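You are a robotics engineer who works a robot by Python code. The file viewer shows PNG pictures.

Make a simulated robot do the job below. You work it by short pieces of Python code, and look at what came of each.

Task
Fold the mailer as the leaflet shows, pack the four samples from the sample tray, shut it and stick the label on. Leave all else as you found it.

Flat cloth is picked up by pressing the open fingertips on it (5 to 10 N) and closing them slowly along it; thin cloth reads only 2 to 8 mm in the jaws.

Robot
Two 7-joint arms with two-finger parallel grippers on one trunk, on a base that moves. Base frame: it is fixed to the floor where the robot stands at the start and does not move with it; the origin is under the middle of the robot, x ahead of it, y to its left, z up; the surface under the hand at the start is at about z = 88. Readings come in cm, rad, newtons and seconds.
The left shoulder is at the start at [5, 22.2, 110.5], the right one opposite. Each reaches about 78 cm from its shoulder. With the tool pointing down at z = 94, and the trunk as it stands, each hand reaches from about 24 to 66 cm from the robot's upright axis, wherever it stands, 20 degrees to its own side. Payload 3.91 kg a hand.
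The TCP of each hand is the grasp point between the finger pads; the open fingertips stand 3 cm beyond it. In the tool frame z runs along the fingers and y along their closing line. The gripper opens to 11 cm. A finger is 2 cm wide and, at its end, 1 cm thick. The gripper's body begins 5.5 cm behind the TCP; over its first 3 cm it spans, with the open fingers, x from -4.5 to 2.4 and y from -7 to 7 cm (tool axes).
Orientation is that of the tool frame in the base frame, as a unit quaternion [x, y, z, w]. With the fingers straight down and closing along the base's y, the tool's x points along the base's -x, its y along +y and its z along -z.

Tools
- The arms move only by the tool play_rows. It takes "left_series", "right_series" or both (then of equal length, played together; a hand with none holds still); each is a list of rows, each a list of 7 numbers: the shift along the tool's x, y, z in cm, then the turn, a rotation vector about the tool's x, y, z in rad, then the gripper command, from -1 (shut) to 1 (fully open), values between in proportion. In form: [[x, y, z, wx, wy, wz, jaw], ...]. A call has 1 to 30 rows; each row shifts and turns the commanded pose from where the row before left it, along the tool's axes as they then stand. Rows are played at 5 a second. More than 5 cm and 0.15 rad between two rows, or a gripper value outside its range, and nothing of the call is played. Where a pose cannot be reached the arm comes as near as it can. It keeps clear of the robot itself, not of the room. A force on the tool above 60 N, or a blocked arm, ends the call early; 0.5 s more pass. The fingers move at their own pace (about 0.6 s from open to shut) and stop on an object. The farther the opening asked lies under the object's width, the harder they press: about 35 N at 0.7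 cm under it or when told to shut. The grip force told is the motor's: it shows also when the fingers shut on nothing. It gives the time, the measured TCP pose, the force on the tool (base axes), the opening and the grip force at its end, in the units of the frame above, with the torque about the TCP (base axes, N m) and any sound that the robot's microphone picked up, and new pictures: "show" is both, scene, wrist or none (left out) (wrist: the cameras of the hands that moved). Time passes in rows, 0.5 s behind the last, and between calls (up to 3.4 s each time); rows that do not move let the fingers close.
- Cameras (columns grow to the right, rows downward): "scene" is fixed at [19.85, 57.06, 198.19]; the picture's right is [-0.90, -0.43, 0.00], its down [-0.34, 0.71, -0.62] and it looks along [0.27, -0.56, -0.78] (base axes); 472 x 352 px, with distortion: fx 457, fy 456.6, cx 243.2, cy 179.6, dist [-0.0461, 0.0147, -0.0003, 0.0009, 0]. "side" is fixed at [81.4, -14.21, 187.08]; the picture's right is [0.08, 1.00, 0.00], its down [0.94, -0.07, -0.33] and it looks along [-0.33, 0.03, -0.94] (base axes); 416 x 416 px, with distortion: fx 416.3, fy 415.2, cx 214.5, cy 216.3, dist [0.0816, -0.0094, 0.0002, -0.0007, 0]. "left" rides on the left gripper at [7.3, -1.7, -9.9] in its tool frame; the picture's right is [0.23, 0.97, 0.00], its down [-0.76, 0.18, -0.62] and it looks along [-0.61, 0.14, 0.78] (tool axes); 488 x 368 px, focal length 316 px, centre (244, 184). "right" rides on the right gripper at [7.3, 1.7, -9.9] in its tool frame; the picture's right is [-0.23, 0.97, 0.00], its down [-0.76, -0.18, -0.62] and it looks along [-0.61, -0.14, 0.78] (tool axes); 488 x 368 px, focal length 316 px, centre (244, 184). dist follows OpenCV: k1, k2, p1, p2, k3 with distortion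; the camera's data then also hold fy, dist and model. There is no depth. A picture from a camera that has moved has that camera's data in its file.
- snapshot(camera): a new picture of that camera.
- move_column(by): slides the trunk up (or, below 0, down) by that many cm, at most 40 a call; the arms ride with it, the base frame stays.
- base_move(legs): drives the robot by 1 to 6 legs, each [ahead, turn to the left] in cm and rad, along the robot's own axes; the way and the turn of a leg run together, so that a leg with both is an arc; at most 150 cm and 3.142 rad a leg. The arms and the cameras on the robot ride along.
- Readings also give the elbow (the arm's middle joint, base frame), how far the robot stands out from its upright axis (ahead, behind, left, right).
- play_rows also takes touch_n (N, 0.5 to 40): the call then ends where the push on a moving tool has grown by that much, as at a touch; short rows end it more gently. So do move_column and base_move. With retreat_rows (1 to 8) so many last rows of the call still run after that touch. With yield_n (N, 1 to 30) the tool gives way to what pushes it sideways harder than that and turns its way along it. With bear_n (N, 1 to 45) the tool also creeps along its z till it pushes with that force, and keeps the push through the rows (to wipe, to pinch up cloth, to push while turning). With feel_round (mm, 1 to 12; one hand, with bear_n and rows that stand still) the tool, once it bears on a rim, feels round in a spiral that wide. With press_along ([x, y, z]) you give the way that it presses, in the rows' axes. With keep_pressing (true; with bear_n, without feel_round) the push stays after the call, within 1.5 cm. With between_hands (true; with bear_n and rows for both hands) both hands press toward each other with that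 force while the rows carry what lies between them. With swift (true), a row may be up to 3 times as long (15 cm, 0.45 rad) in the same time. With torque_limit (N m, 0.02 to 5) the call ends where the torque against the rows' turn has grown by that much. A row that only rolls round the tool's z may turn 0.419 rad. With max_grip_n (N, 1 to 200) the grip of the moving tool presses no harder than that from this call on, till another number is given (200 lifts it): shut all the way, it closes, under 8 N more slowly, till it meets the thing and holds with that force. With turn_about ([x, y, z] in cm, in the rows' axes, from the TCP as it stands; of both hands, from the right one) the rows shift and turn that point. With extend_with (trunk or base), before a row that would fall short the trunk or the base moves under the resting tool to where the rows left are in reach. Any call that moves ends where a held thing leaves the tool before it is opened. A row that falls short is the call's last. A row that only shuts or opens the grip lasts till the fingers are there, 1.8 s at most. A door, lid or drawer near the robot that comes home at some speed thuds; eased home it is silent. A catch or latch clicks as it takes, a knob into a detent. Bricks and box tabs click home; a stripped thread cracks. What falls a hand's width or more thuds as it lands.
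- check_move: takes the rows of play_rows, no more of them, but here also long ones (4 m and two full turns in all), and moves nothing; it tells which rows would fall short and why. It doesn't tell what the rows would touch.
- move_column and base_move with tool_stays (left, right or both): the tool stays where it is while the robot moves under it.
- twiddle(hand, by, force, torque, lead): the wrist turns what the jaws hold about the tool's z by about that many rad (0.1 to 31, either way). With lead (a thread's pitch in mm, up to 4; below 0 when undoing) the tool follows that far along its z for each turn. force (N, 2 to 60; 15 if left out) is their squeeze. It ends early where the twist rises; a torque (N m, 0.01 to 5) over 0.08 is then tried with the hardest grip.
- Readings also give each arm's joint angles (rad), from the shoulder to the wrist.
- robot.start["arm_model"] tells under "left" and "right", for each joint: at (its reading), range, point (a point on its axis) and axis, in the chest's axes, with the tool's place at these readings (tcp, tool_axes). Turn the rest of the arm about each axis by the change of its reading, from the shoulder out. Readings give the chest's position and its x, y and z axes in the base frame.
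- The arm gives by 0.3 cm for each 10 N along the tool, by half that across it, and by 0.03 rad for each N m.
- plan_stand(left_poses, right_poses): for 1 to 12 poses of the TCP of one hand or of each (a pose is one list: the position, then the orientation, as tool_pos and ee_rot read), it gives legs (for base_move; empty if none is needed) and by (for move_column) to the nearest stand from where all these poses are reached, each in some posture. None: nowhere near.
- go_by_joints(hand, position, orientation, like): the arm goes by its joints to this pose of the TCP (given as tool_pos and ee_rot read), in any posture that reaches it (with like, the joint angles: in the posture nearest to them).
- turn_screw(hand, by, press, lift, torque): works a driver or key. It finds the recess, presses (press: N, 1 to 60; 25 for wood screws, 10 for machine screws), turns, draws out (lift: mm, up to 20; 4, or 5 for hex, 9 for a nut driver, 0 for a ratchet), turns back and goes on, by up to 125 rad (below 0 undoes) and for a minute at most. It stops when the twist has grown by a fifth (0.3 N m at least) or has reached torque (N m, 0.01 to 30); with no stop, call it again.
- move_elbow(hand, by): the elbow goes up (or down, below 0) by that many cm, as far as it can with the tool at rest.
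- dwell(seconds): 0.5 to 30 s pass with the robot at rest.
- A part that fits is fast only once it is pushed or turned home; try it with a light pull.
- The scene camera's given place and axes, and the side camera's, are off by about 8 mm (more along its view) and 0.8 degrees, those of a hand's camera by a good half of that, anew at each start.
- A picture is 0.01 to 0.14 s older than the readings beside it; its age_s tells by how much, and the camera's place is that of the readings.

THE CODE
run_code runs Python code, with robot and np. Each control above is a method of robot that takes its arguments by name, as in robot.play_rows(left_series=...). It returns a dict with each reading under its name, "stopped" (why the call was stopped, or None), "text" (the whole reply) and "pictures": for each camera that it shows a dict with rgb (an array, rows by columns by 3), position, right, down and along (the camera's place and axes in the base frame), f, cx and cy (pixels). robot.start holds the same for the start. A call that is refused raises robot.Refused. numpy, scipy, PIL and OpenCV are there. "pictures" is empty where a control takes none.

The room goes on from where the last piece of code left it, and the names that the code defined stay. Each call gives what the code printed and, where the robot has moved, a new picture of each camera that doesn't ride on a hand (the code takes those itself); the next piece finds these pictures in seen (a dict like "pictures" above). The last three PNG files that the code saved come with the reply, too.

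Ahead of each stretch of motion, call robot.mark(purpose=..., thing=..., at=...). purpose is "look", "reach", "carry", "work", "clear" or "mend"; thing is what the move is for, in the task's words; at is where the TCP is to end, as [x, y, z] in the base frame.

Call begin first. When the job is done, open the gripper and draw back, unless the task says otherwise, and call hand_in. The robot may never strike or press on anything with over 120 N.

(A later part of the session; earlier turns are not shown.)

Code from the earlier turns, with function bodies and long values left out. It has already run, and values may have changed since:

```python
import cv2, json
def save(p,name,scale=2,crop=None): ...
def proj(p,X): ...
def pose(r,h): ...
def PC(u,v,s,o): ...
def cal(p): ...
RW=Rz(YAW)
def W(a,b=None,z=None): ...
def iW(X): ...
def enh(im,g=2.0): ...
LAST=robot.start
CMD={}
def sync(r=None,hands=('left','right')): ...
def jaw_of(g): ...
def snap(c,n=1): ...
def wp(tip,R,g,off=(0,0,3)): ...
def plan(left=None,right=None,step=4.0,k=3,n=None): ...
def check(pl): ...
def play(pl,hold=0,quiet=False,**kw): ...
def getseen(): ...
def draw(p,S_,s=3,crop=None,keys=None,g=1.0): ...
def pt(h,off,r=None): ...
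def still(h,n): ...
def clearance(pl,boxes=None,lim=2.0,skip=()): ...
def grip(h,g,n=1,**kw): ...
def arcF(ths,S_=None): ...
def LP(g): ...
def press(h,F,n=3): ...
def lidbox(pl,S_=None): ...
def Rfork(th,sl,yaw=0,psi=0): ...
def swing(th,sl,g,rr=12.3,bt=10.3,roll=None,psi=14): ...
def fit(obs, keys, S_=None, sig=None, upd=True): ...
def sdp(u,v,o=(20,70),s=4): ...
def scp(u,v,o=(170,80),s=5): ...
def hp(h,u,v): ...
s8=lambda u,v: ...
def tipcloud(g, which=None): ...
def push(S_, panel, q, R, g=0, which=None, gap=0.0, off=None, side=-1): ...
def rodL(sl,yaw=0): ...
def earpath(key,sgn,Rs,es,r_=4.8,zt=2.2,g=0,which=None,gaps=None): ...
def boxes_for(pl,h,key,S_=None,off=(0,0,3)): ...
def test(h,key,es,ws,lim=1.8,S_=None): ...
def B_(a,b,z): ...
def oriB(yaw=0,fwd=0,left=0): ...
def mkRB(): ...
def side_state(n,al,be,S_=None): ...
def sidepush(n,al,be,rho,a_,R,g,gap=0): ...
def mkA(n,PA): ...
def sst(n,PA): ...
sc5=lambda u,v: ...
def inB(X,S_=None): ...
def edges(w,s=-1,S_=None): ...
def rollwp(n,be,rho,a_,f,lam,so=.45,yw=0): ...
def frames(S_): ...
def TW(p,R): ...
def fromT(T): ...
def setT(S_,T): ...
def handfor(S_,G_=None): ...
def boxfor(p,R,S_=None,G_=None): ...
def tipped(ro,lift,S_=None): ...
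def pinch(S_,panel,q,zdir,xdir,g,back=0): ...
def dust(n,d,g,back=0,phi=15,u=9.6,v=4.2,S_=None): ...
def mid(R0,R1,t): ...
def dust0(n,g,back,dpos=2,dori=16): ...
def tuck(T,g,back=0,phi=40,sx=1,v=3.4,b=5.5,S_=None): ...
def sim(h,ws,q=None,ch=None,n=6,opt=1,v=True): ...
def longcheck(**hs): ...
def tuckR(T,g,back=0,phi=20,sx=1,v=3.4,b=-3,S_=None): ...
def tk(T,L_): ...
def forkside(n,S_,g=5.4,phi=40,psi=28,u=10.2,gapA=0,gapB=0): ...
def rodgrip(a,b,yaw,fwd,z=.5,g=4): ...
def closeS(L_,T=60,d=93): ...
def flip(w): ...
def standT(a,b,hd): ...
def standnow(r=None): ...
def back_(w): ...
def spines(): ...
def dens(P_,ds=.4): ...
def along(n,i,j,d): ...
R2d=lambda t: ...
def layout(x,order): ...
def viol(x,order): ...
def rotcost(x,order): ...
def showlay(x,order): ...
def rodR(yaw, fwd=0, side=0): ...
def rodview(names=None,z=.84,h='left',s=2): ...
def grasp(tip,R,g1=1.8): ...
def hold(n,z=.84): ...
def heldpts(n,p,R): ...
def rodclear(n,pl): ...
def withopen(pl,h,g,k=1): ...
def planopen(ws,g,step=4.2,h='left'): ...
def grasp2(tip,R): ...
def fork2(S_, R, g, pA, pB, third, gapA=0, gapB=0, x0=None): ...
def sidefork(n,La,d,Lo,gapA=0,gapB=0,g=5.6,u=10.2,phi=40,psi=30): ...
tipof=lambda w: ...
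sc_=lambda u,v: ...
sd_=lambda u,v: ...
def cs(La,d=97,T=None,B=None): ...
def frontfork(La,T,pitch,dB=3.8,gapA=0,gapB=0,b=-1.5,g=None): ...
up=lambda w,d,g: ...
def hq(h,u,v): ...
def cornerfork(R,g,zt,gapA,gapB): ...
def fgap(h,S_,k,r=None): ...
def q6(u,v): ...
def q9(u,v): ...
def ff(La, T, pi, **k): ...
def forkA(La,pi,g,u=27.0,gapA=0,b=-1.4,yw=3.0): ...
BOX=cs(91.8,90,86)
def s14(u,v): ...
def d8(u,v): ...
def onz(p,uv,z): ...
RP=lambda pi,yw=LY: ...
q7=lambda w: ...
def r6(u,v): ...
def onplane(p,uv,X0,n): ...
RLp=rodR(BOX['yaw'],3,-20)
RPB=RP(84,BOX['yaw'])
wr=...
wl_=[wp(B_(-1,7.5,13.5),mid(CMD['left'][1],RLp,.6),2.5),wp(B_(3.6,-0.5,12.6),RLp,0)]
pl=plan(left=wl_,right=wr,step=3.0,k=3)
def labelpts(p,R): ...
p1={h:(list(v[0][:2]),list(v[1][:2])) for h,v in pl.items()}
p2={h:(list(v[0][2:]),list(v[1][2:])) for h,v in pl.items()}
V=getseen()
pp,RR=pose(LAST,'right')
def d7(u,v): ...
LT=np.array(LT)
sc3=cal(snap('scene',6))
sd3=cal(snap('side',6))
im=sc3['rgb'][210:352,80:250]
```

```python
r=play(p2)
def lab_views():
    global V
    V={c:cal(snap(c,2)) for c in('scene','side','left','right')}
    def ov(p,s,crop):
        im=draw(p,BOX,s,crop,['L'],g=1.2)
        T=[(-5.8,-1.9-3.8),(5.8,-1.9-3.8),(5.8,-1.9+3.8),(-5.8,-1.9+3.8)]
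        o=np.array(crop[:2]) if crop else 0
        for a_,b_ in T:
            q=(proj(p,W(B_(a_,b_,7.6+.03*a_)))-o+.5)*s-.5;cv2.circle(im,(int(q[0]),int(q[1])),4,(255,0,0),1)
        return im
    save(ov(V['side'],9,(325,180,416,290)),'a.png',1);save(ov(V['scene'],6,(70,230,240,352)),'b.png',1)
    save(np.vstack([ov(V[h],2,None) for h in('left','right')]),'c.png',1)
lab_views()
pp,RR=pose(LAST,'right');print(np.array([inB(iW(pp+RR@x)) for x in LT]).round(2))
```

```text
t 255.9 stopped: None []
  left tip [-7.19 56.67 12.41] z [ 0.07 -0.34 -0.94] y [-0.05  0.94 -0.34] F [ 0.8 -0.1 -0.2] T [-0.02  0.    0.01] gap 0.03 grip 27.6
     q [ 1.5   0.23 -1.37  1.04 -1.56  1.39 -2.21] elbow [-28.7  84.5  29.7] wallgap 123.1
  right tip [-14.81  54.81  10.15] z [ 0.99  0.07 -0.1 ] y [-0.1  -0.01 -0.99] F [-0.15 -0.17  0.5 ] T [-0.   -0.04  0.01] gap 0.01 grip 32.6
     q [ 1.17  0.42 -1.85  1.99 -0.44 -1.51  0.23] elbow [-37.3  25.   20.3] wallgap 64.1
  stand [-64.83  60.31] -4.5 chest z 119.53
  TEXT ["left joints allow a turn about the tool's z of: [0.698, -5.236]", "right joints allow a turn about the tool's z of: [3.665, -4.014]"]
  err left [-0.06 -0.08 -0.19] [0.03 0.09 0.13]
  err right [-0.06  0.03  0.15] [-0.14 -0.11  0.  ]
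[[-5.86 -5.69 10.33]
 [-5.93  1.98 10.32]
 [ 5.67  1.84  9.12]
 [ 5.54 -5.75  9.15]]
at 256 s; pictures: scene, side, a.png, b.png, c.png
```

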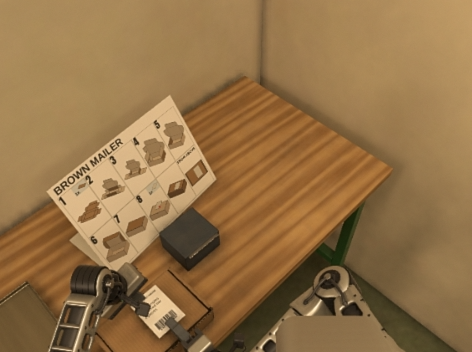

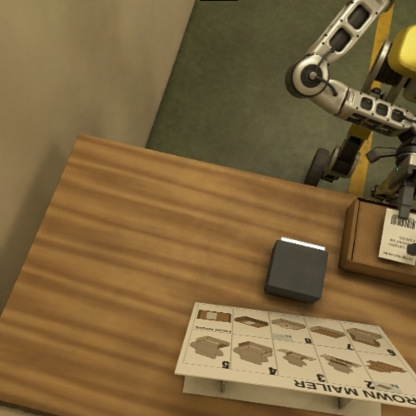

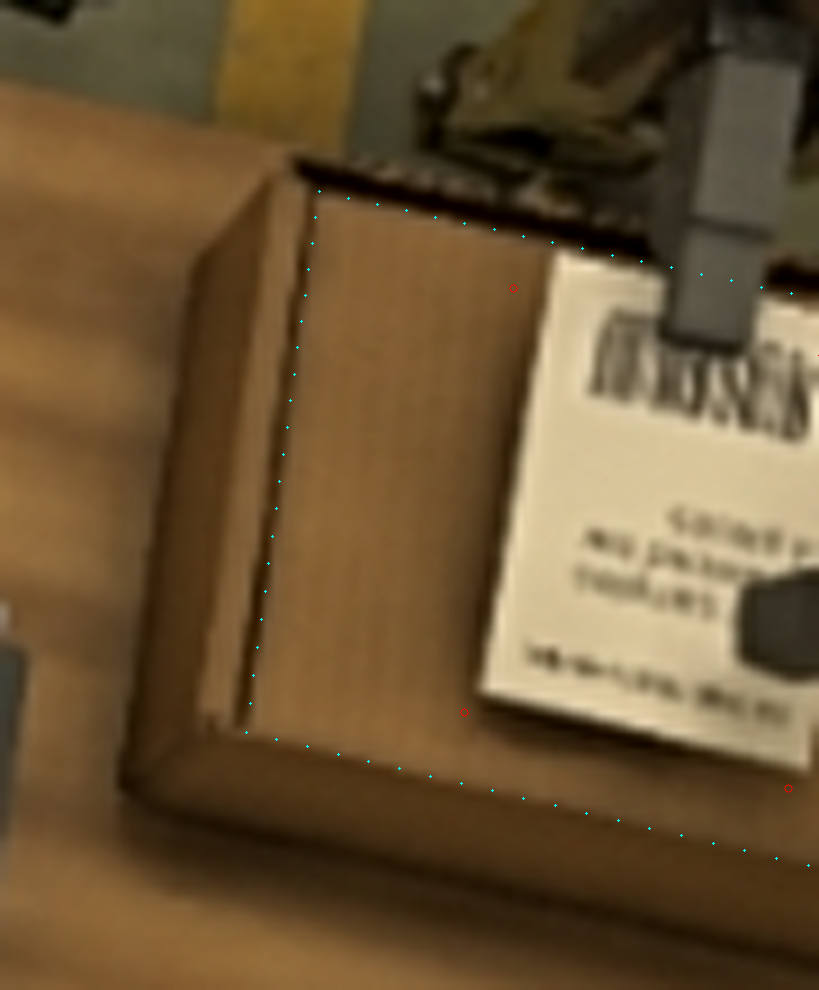

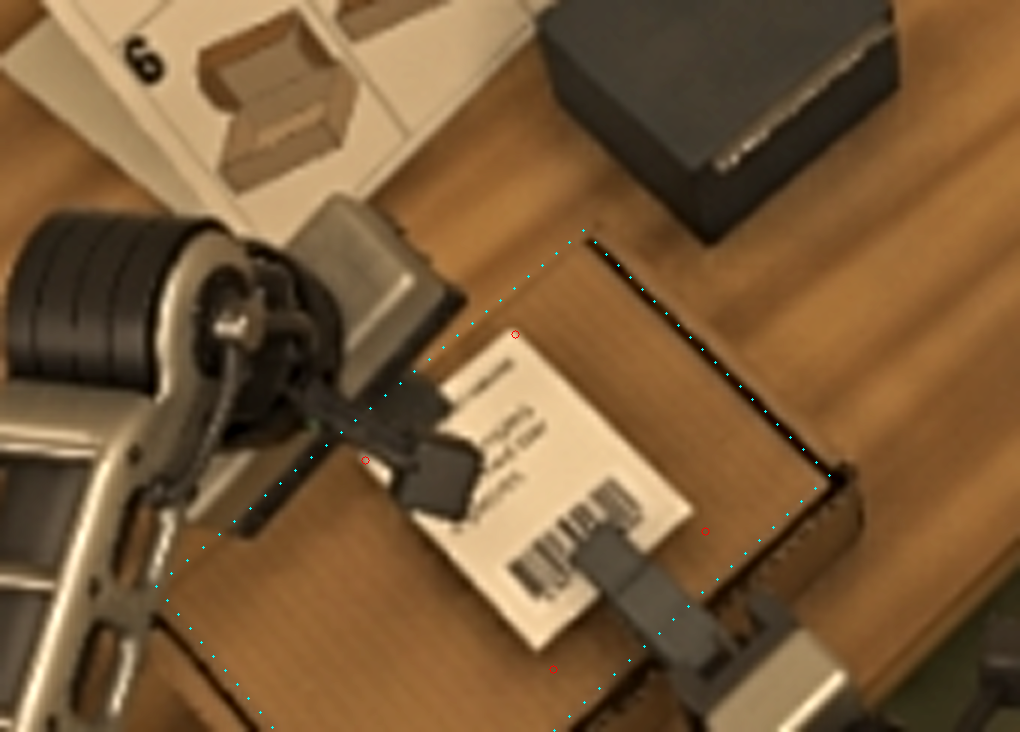

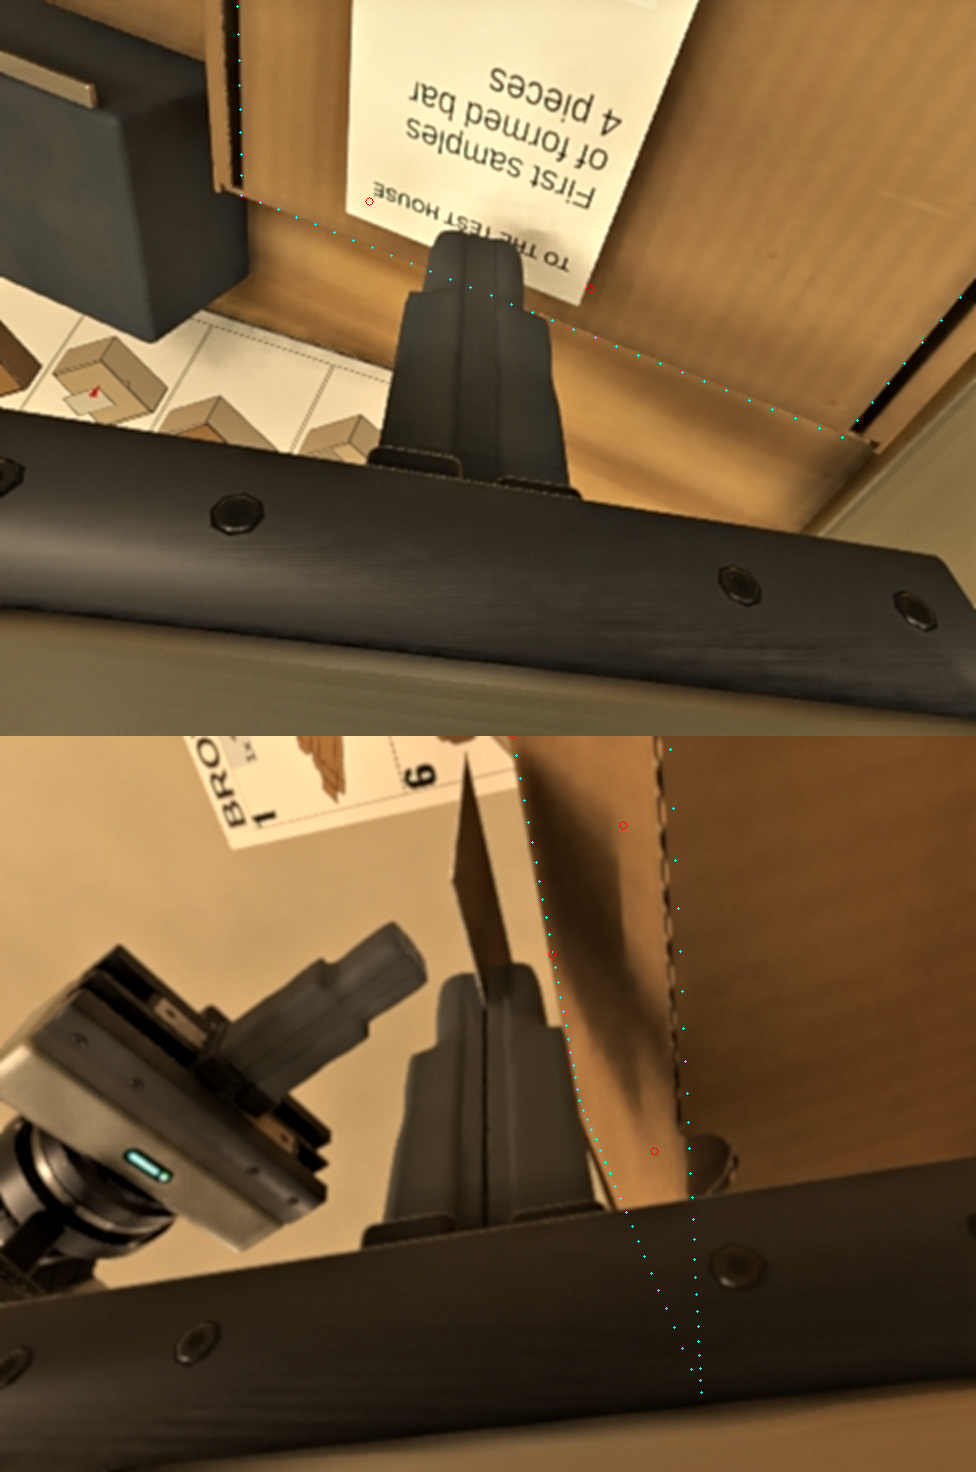

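```python
RPB=RP(83,BOX['yaw']-.4)
wR=wp(B_(-4.1,-1.9,8.95),RPB,0);wR=(wR[0],wR[1],-1)
print(np.array([inB(iW(wR[0]+wR[1]@x)) for x in LT]).round(2))
wL=wp(B_(4.2,-2.2,8.75),RLp,0);wL=(wL[0],wL[1],-1)
pl=plan(left=[wL],right=[wR],n=5,k=2)
clearance(pl,BOX,2)
robot.mark(purpose='carry',thing='label',at=[float(x) for x in wR[0]])
r=play(pl)
pp,RR=pose(LAST,'right');print(np.array([inB(iW(pp+RR@x)) for x in LT]).round(2))
lab_views()
```

```text
[[-5.77 -5.72  9.15]
 [-5.79  1.95  9.16]
 [ 5.78  1.73  7.74]
 [ 5.6  -5.85  7.76]]
 clearance<2.0: {'right/fingers/F': (0.3, 4), 'right/fingers/L': (0.6, 4), 'right/fingers/T': (0.6, 4), 'left/fingers/L': (0.9, 4)}
t 257.4 stopped: None []
  left tip [-6.38 55.11  8.69] z [ 0.07 -0.34 -0.94] y [-0.05  0.94 -0.34] F [ 0.34 -0.29  0.  ] T [ 0.03 -0.01  0.01] gap 0.03 grip 27.3
     q [ 1.45  0.16 -1.39  0.93 -1.59  1.32 -2.26] elbow [-28.6  82.4  27.9] wallgap 120.9
  right tip [-14.74  54.75   9.08] z [ 0.99  0.07 -0.12] y [-0.12 -0.01 -0.99] F [-0.8  0.1 -0.3] T [0.01 0.03 0.04] gap 0.01 grip 32.0
     q [ 1.15  0.42 -1.85  1.97 -0.43 -1.51  0.23] elbow [-37.2  25.4  19.4] wallgap 64.4
  stand [-64.83  60.31] -4.5 chest z 119.53
  TEXT ["left joints allow a turn about the tool's z of: [0.698, -5.236]", "right joints allow a turn about the tool's z of: [3.665, -4.014]"]
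  err left [ 0.02  0.01 -0.06] [0.03 0.09 0.13]
  err right [-0.04 -0.04  0.13] [-0.02  0.08  0.06]
[[-5.81 -5.75  9.29]
 [-5.84  1.92  9.29]
 [ 5.74  1.71  7.85]
 [ 5.56 -5.87  7.87]]
at 257 s; pictures: scene, side, a.png, b.png, c.png
```

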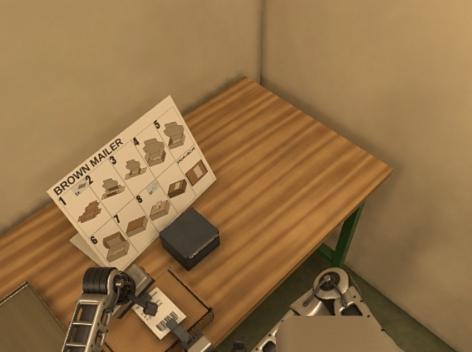

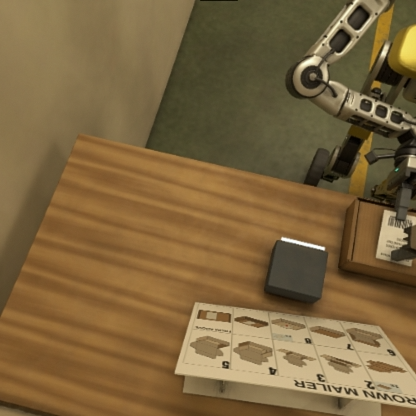

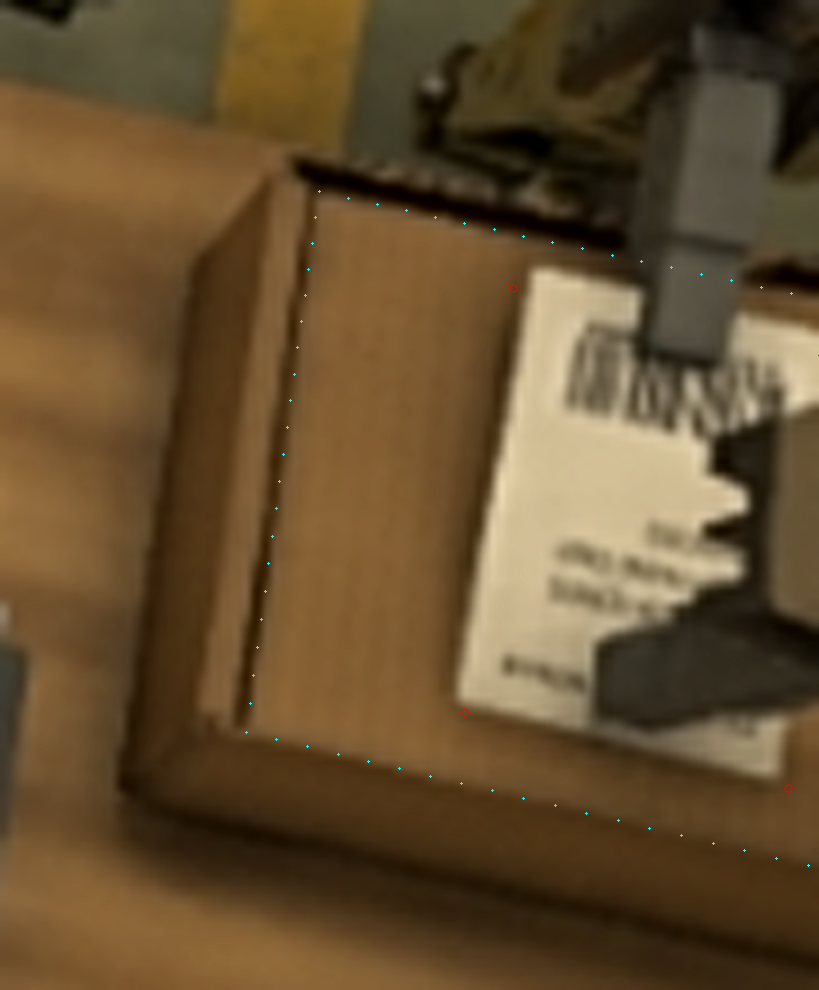

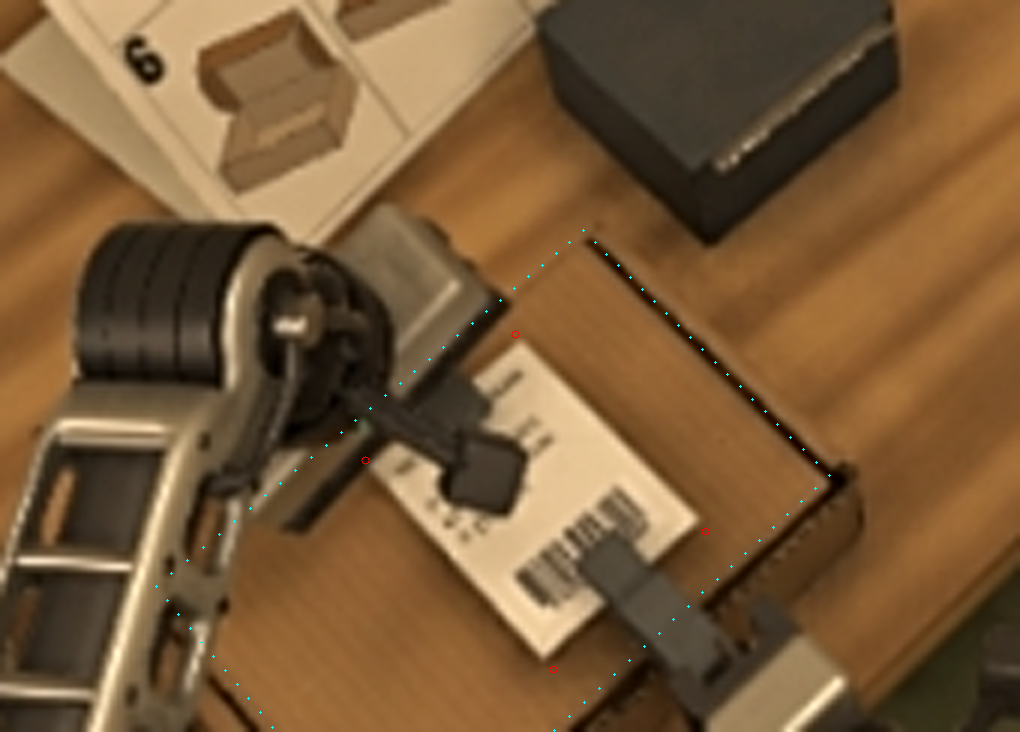

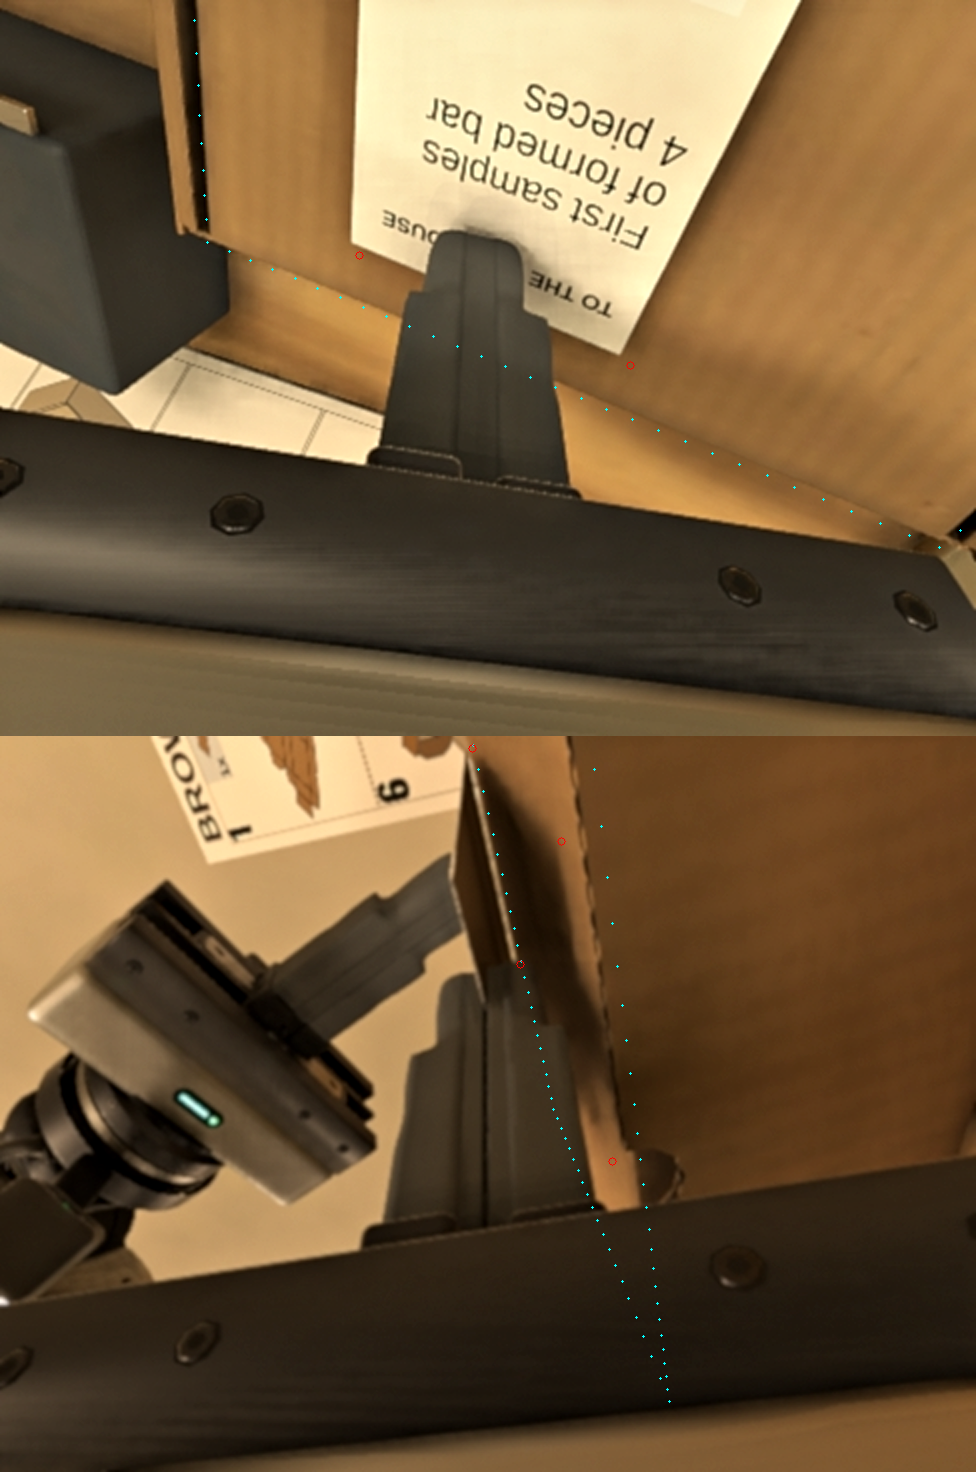

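```python
down=lambda h:[float(x) for x in CMD[h][1].T@np.array([0,0,-1.])]
robot.mark(purpose='work',thing='label',at=[float(x) for x in CMD['left'][0]-[0,0,.8]])
r=play(still('left',4),bear_n=3,keep_pressing=True,press_along=down('left'))
print(inB(pt('left',(0,0,3))).round(2),[np.round(np.array(r[h+'_contact_force'])@RW,2) for h in('left','right')])
lab_views()
```

```text
t 258.6 stopped: None []
  left tip [-6.2  55.16  8.32] z [ 0.07 -0.34 -0.94] y [-0.05  0.94 -0.34] F [0.35 0.47 1.9 ] T [ 0.    0.04 -0.02] gap 0.03 grip 27.1
     q [ 1.44  0.16 -1.39  0.93 -1.59  1.31 -2.27] elbow [-28.8  82.4  28. ] wallgap 121.0
  stand [-64.83  60.31] -4.5 chest z 119.53
  TEXT ["left joints allow a turn about the tool's z of: [0.698, -5.236]"]
  err left [0. 0. 0.] [0. 0. 0.]
[ 4.41 -2.15  8.32] [array([0.35, 0.47, 1.9 ]), array([ 0.98, -0.02, -2.6 ])]
at 259 s; pictures: scene, side, a.png, b.png, c.png
```

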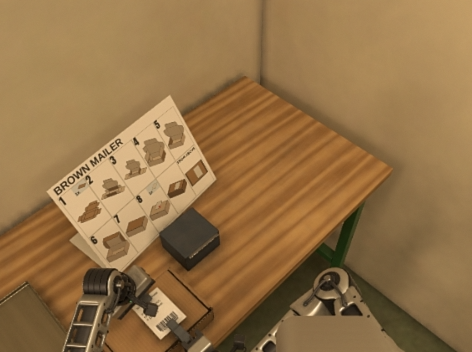

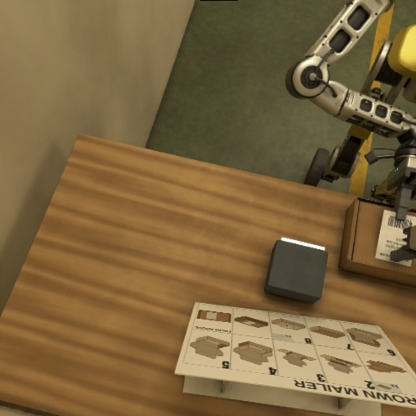

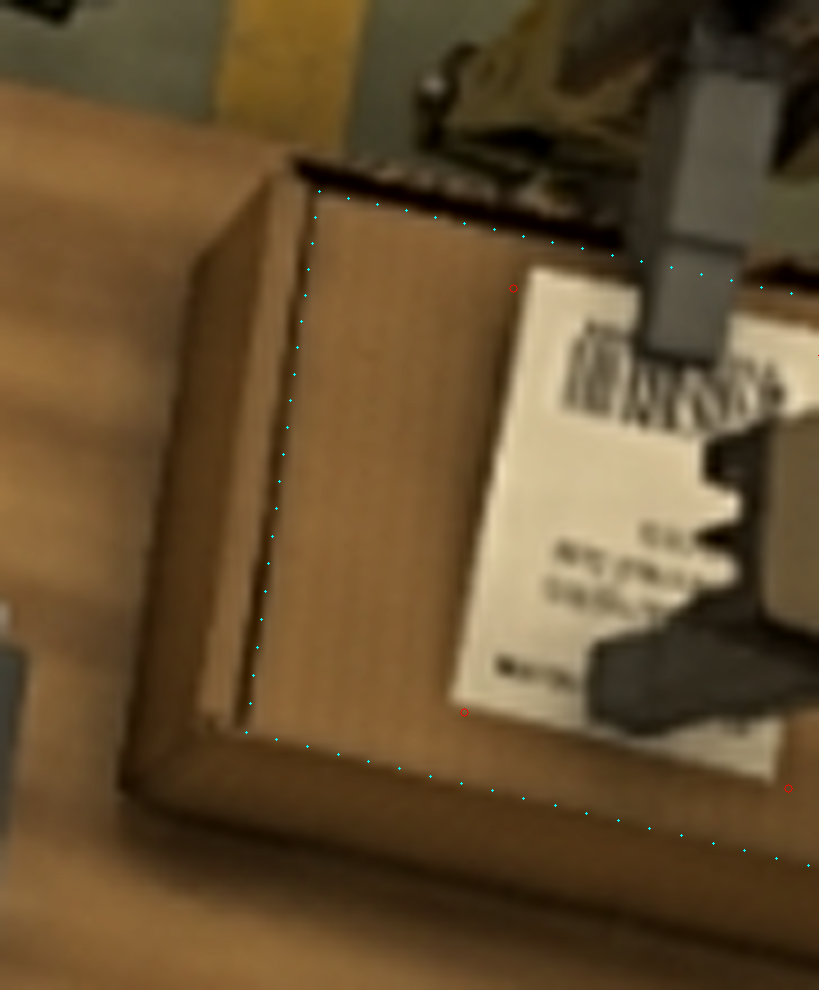

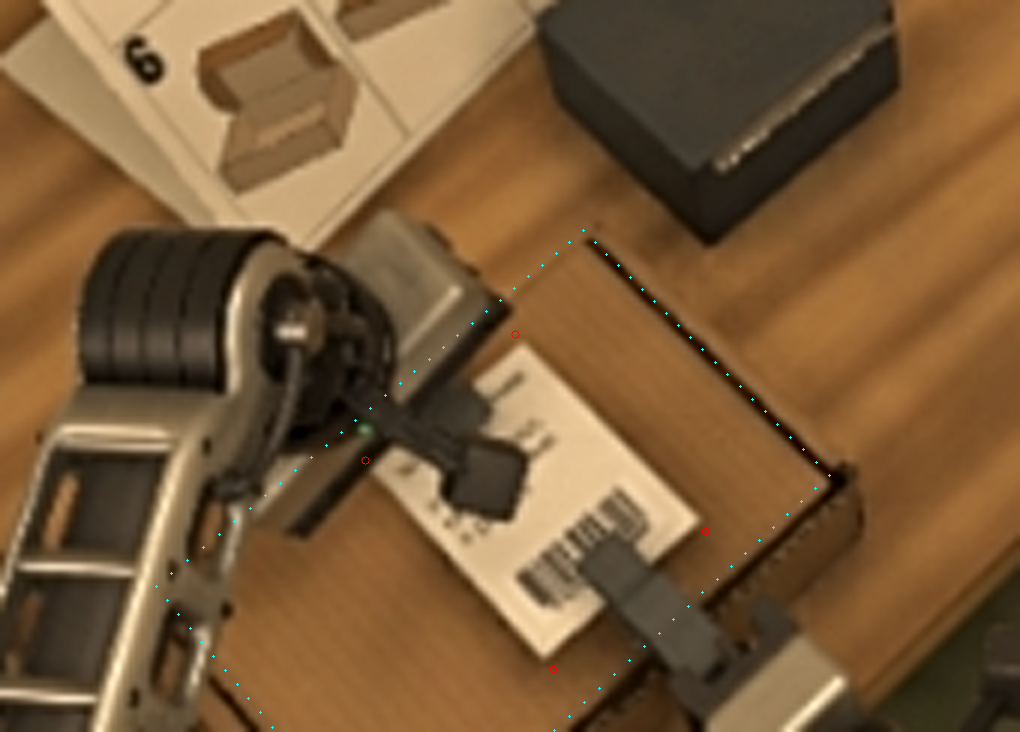

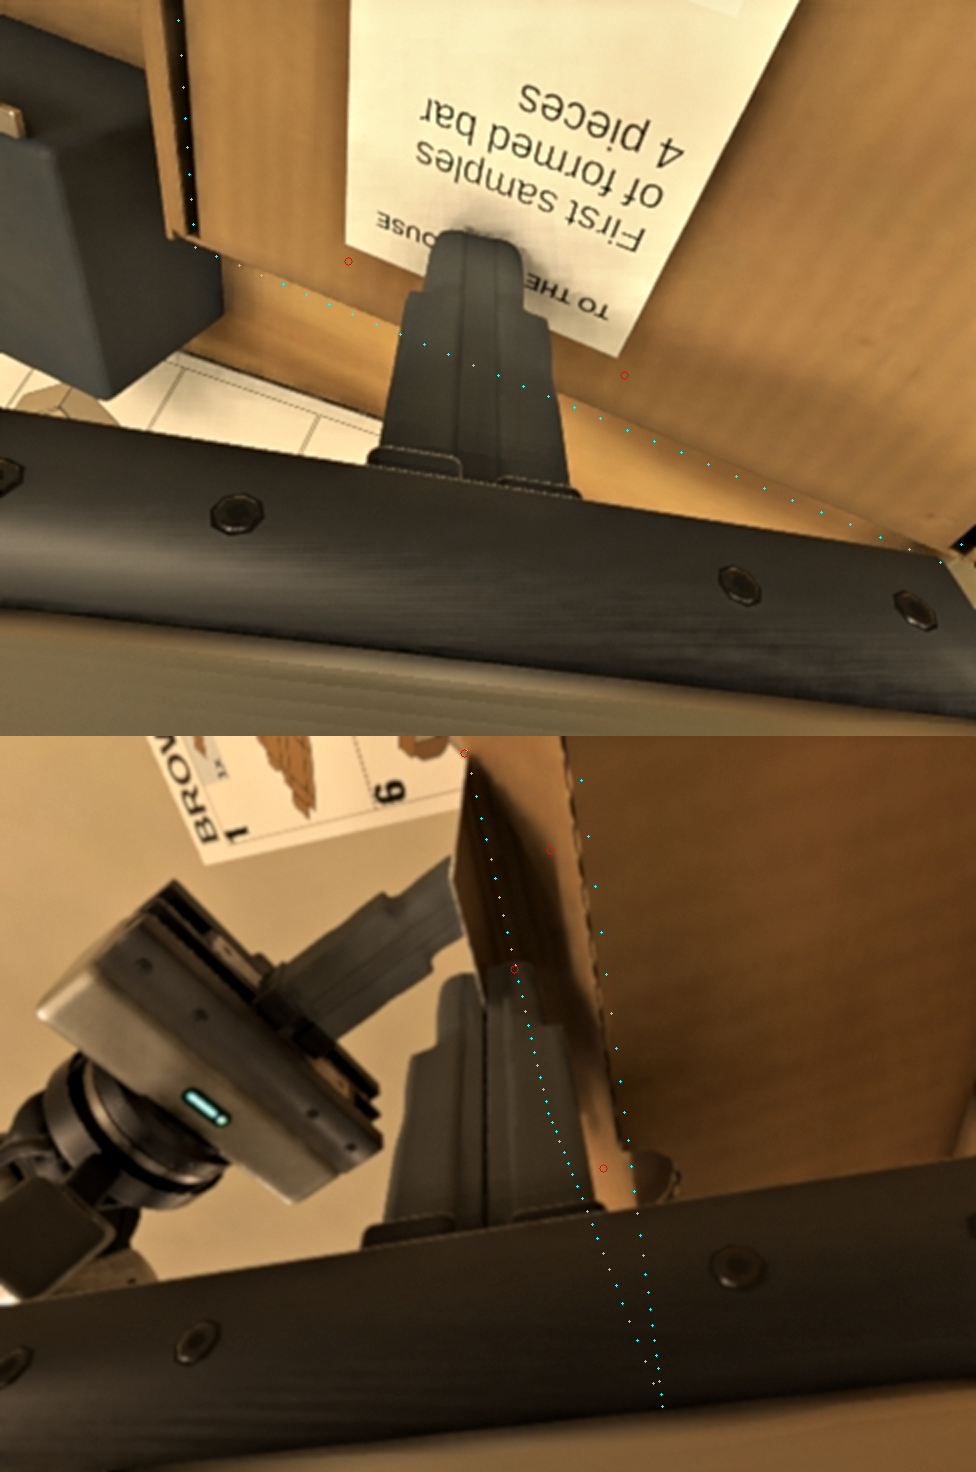

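```python
p0,R0_=CMD['right'];zt=R0_[:,2];up=np.array([0,0,1.])
steps=[(0,.15,1.0),(0,.4,1.0),(0.2,.45,1.0),(1.3,.4,1.0),(3.2,.4,1.0),(5.5,.7,1.0),(7.3,1.2,2.0),(8,1.5,3.0)]
pl={'right':([(p0-zt*b+up*u,R0_) for b,u,g in steps],[jaw_of(g) for b,u,g in steps])}
check(pl)
robot.mark(purpose='clear',thing='label',at=[float(x) for x in pl['right'][0][-1][0]])
r=play(pl)
print(inB(pt('left',(0,0,3))).round(2),[np.round(np.array(r[h+'_contact_force'])@RW,2) for h in('left','right')])
lab_views()
```

```text
pred right 8 rows [ 0.83  0.48 -1.65  2.25 -0.66 -1.62 -0.08] e 0.000 margin 0.26 wallgap 63 elbow [-43.  24.  13.] wrist [-44.  53.  14.]
every row is in reach
t 261.1 stopped: None []
  right tip [-22.73  54.29  11.58] z [ 0.99  0.06 -0.12] y [-0.12 -0.01 -0.99] F [-0.13  0.05 -1.1 ] T [ 0.   -0.01  0.06] gap 3.03 grip 0.1
     q [ 1.11  0.43 -1.91  2.25 -0.51 -1.78  0.14] elbow [-37.9  25.1  18.8] wallgap 64.2
  stand [-64.83  60.31] -4.5 chest z 119.78
  TEXT ["right joints allow a turn about the tool's z of: [3.665, -4.189]"]
  err right [-0.11  0.04  0.16] [ 0.02  0.05 -0.37]
[ 4.36 -2.13  7.82] [array([0.59, 0.14, 2.9 ]), array([-0.13,  0.05, -1.1 ])]
at 261 s; pictures: scene, side, a.png, b.png, c.png
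```

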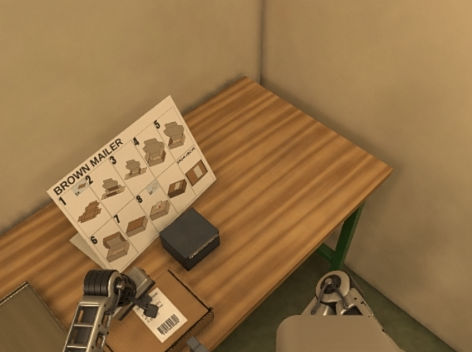

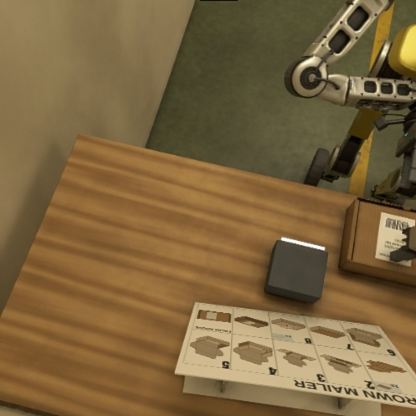

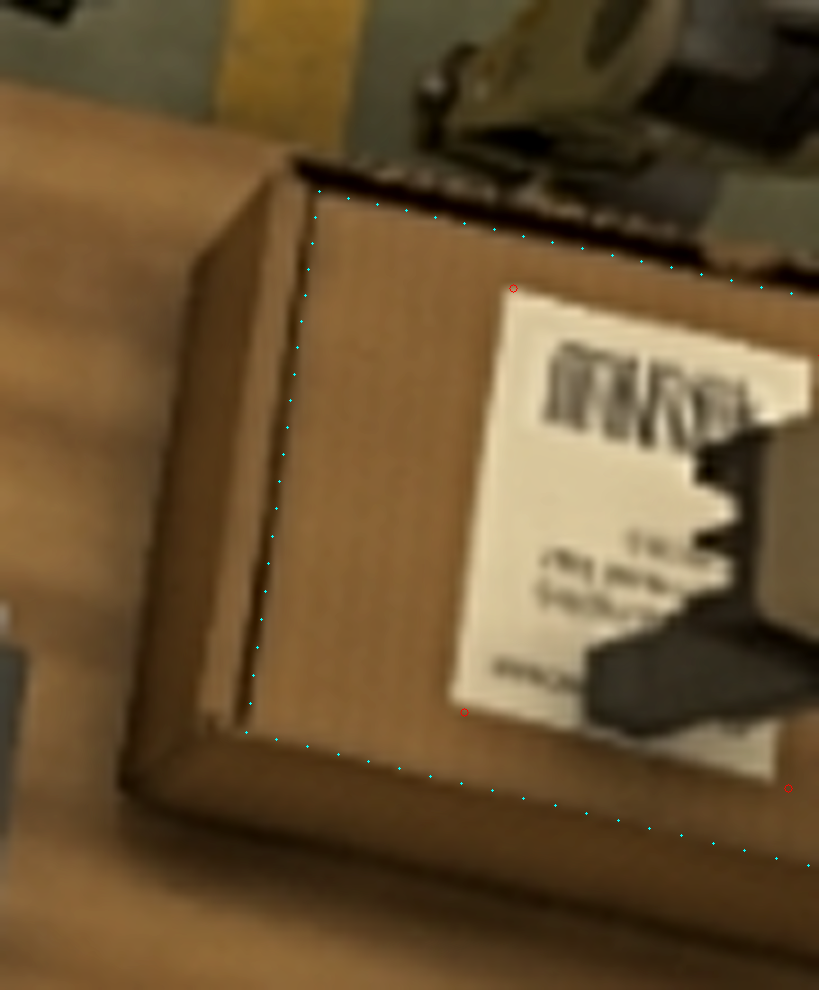

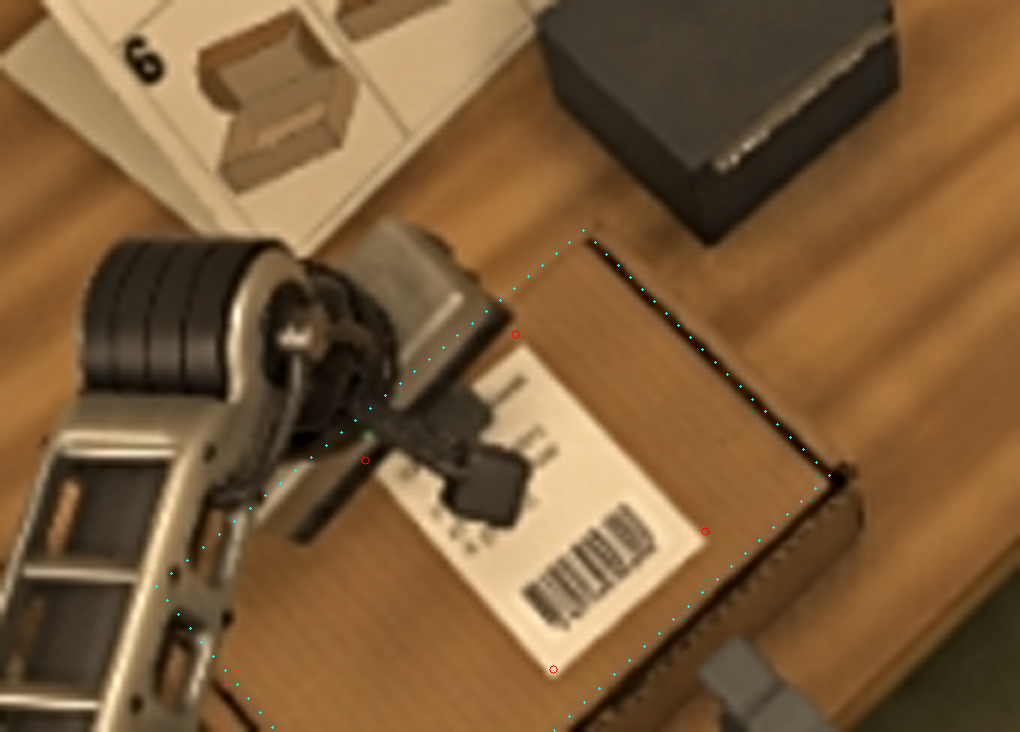

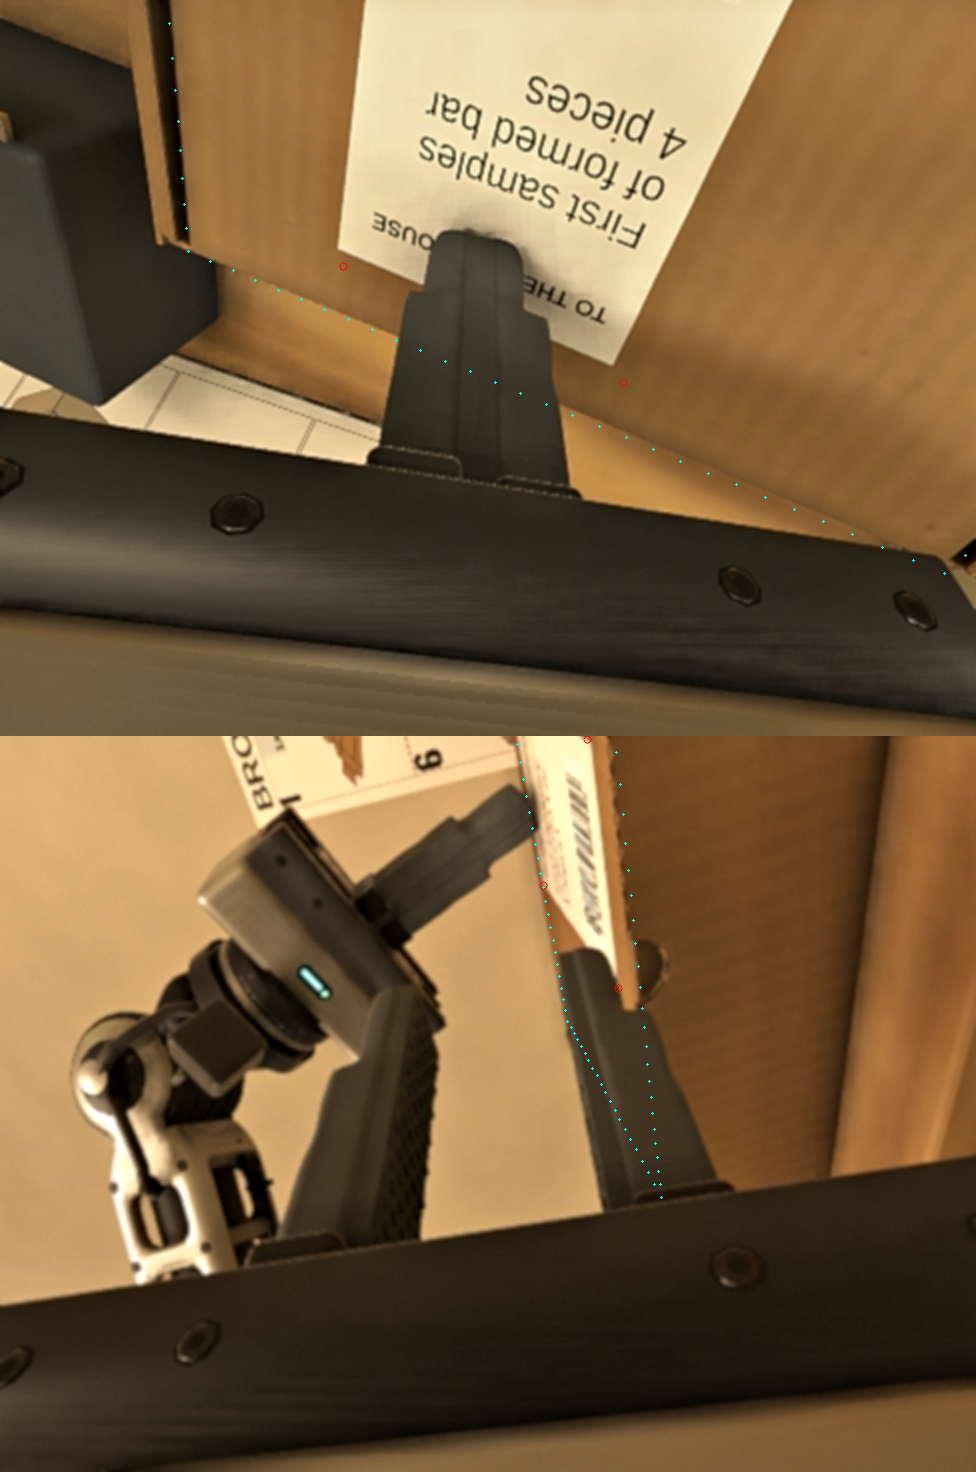

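```python
sync(r,['left'])
robot.mark(purpose='work',thing='label',at=[float(x) for x in wp(B_(0,-2.1,7.7),RLp,0)[0]])
r=play(still('left',4),bear_n=11,press_along=down('left'))
print(inB(pt('left',(0,0,3))).round(2),r.get('heard'))
ws=[wp(B_(4.2,-2.1,8.7),RLp,0),wp(B_(2,-2.1,9.0),RLp,0),wp(B_(0.2,-2.1,8.3),RLp,0),wp(B_(0.1,-2.1,7.95),RLp,0)]
pl={'left':([(w[0],w[1]) for w in ws],[-1]*4)}
r=play(pl)
r=play(still('left',6),bear_n=12,press_along=down('left'))
print(inB(pt('left',(0,0,3))).round(2),r.get('heard'))
lab_views()
```

```text
t 262.1 stopped: None []
  left tip [-6.25 55.17  7.78] z [ 0.08 -0.34 -0.94] y [-0.05  0.94 -0.35] F [-0.64  1.79 11.5 ] T [-0.03  0.04  0.03] gap 0.03 grip 26.6
     q [ 1.43  0.16 -1.4   0.93 -1.59  1.3  -2.27] elbow [-28.6  82.4  27.7] wallgap 121.0
  stand [-64.83  60.31] -4.5 chest z 119.68
  TEXT ["left joints allow a turn about the tool's z of: [0.698, -5.236]"]
  err left [0. 0. 0.] [0. 0. 0.]
[ 4.35 -2.14  7.78] None
t 263.2 stopped: None []
  left tip [-10.22  55.08   7.69] z [ 0.08 -0.34 -0.94] y [-0.05  0.94 -0.34] F [4.58 0.73 6.9 ] T [ 0.01 -0.12  0.  ] gap 0.03 grip 27.4
     q [ 1.41  0.27 -1.42  1.21 -1.64  1.28 -2.09] elbow [-28.9  85.8  27. ] wallgap 124.3
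  stand [-64.82  60.31] -4.5 chest z 119.77
  TEXT ["left joints allow a turn about the tool's z of: [0.873, -5.061]"]
  err left [ 0.26  0.19 -0.27] [-0.1  -0.36 -0.16]
t 264.7 stopped: None []
  left tip [-10.2   55.08   7.65] z [ 0.08 -0.34 -0.94] y [-0.05  0.94 -0.34] F [ 4.57 -2.1  11.2 ] T [ 0.   -0.13 -0.02] gap 0.03 grip 27.1
     q [ 1.41  0.27 -1.42  1.21 -1.64  1.28 -2.09] elbow [-28.9  85.8  27. ] wallgap 124.3
  stand [-64.83  60.31] -4.5 chest z 119.76
  TEXT ["left joints allow a turn about the tool's z of: [0.873, -5.061]"]
  err left [0. 0. 0.] [0. 0. 0.]
[ 0.41 -1.94  7.65] None
at 265 s; pictures: scene, side, a.png, b.png, c.png
```

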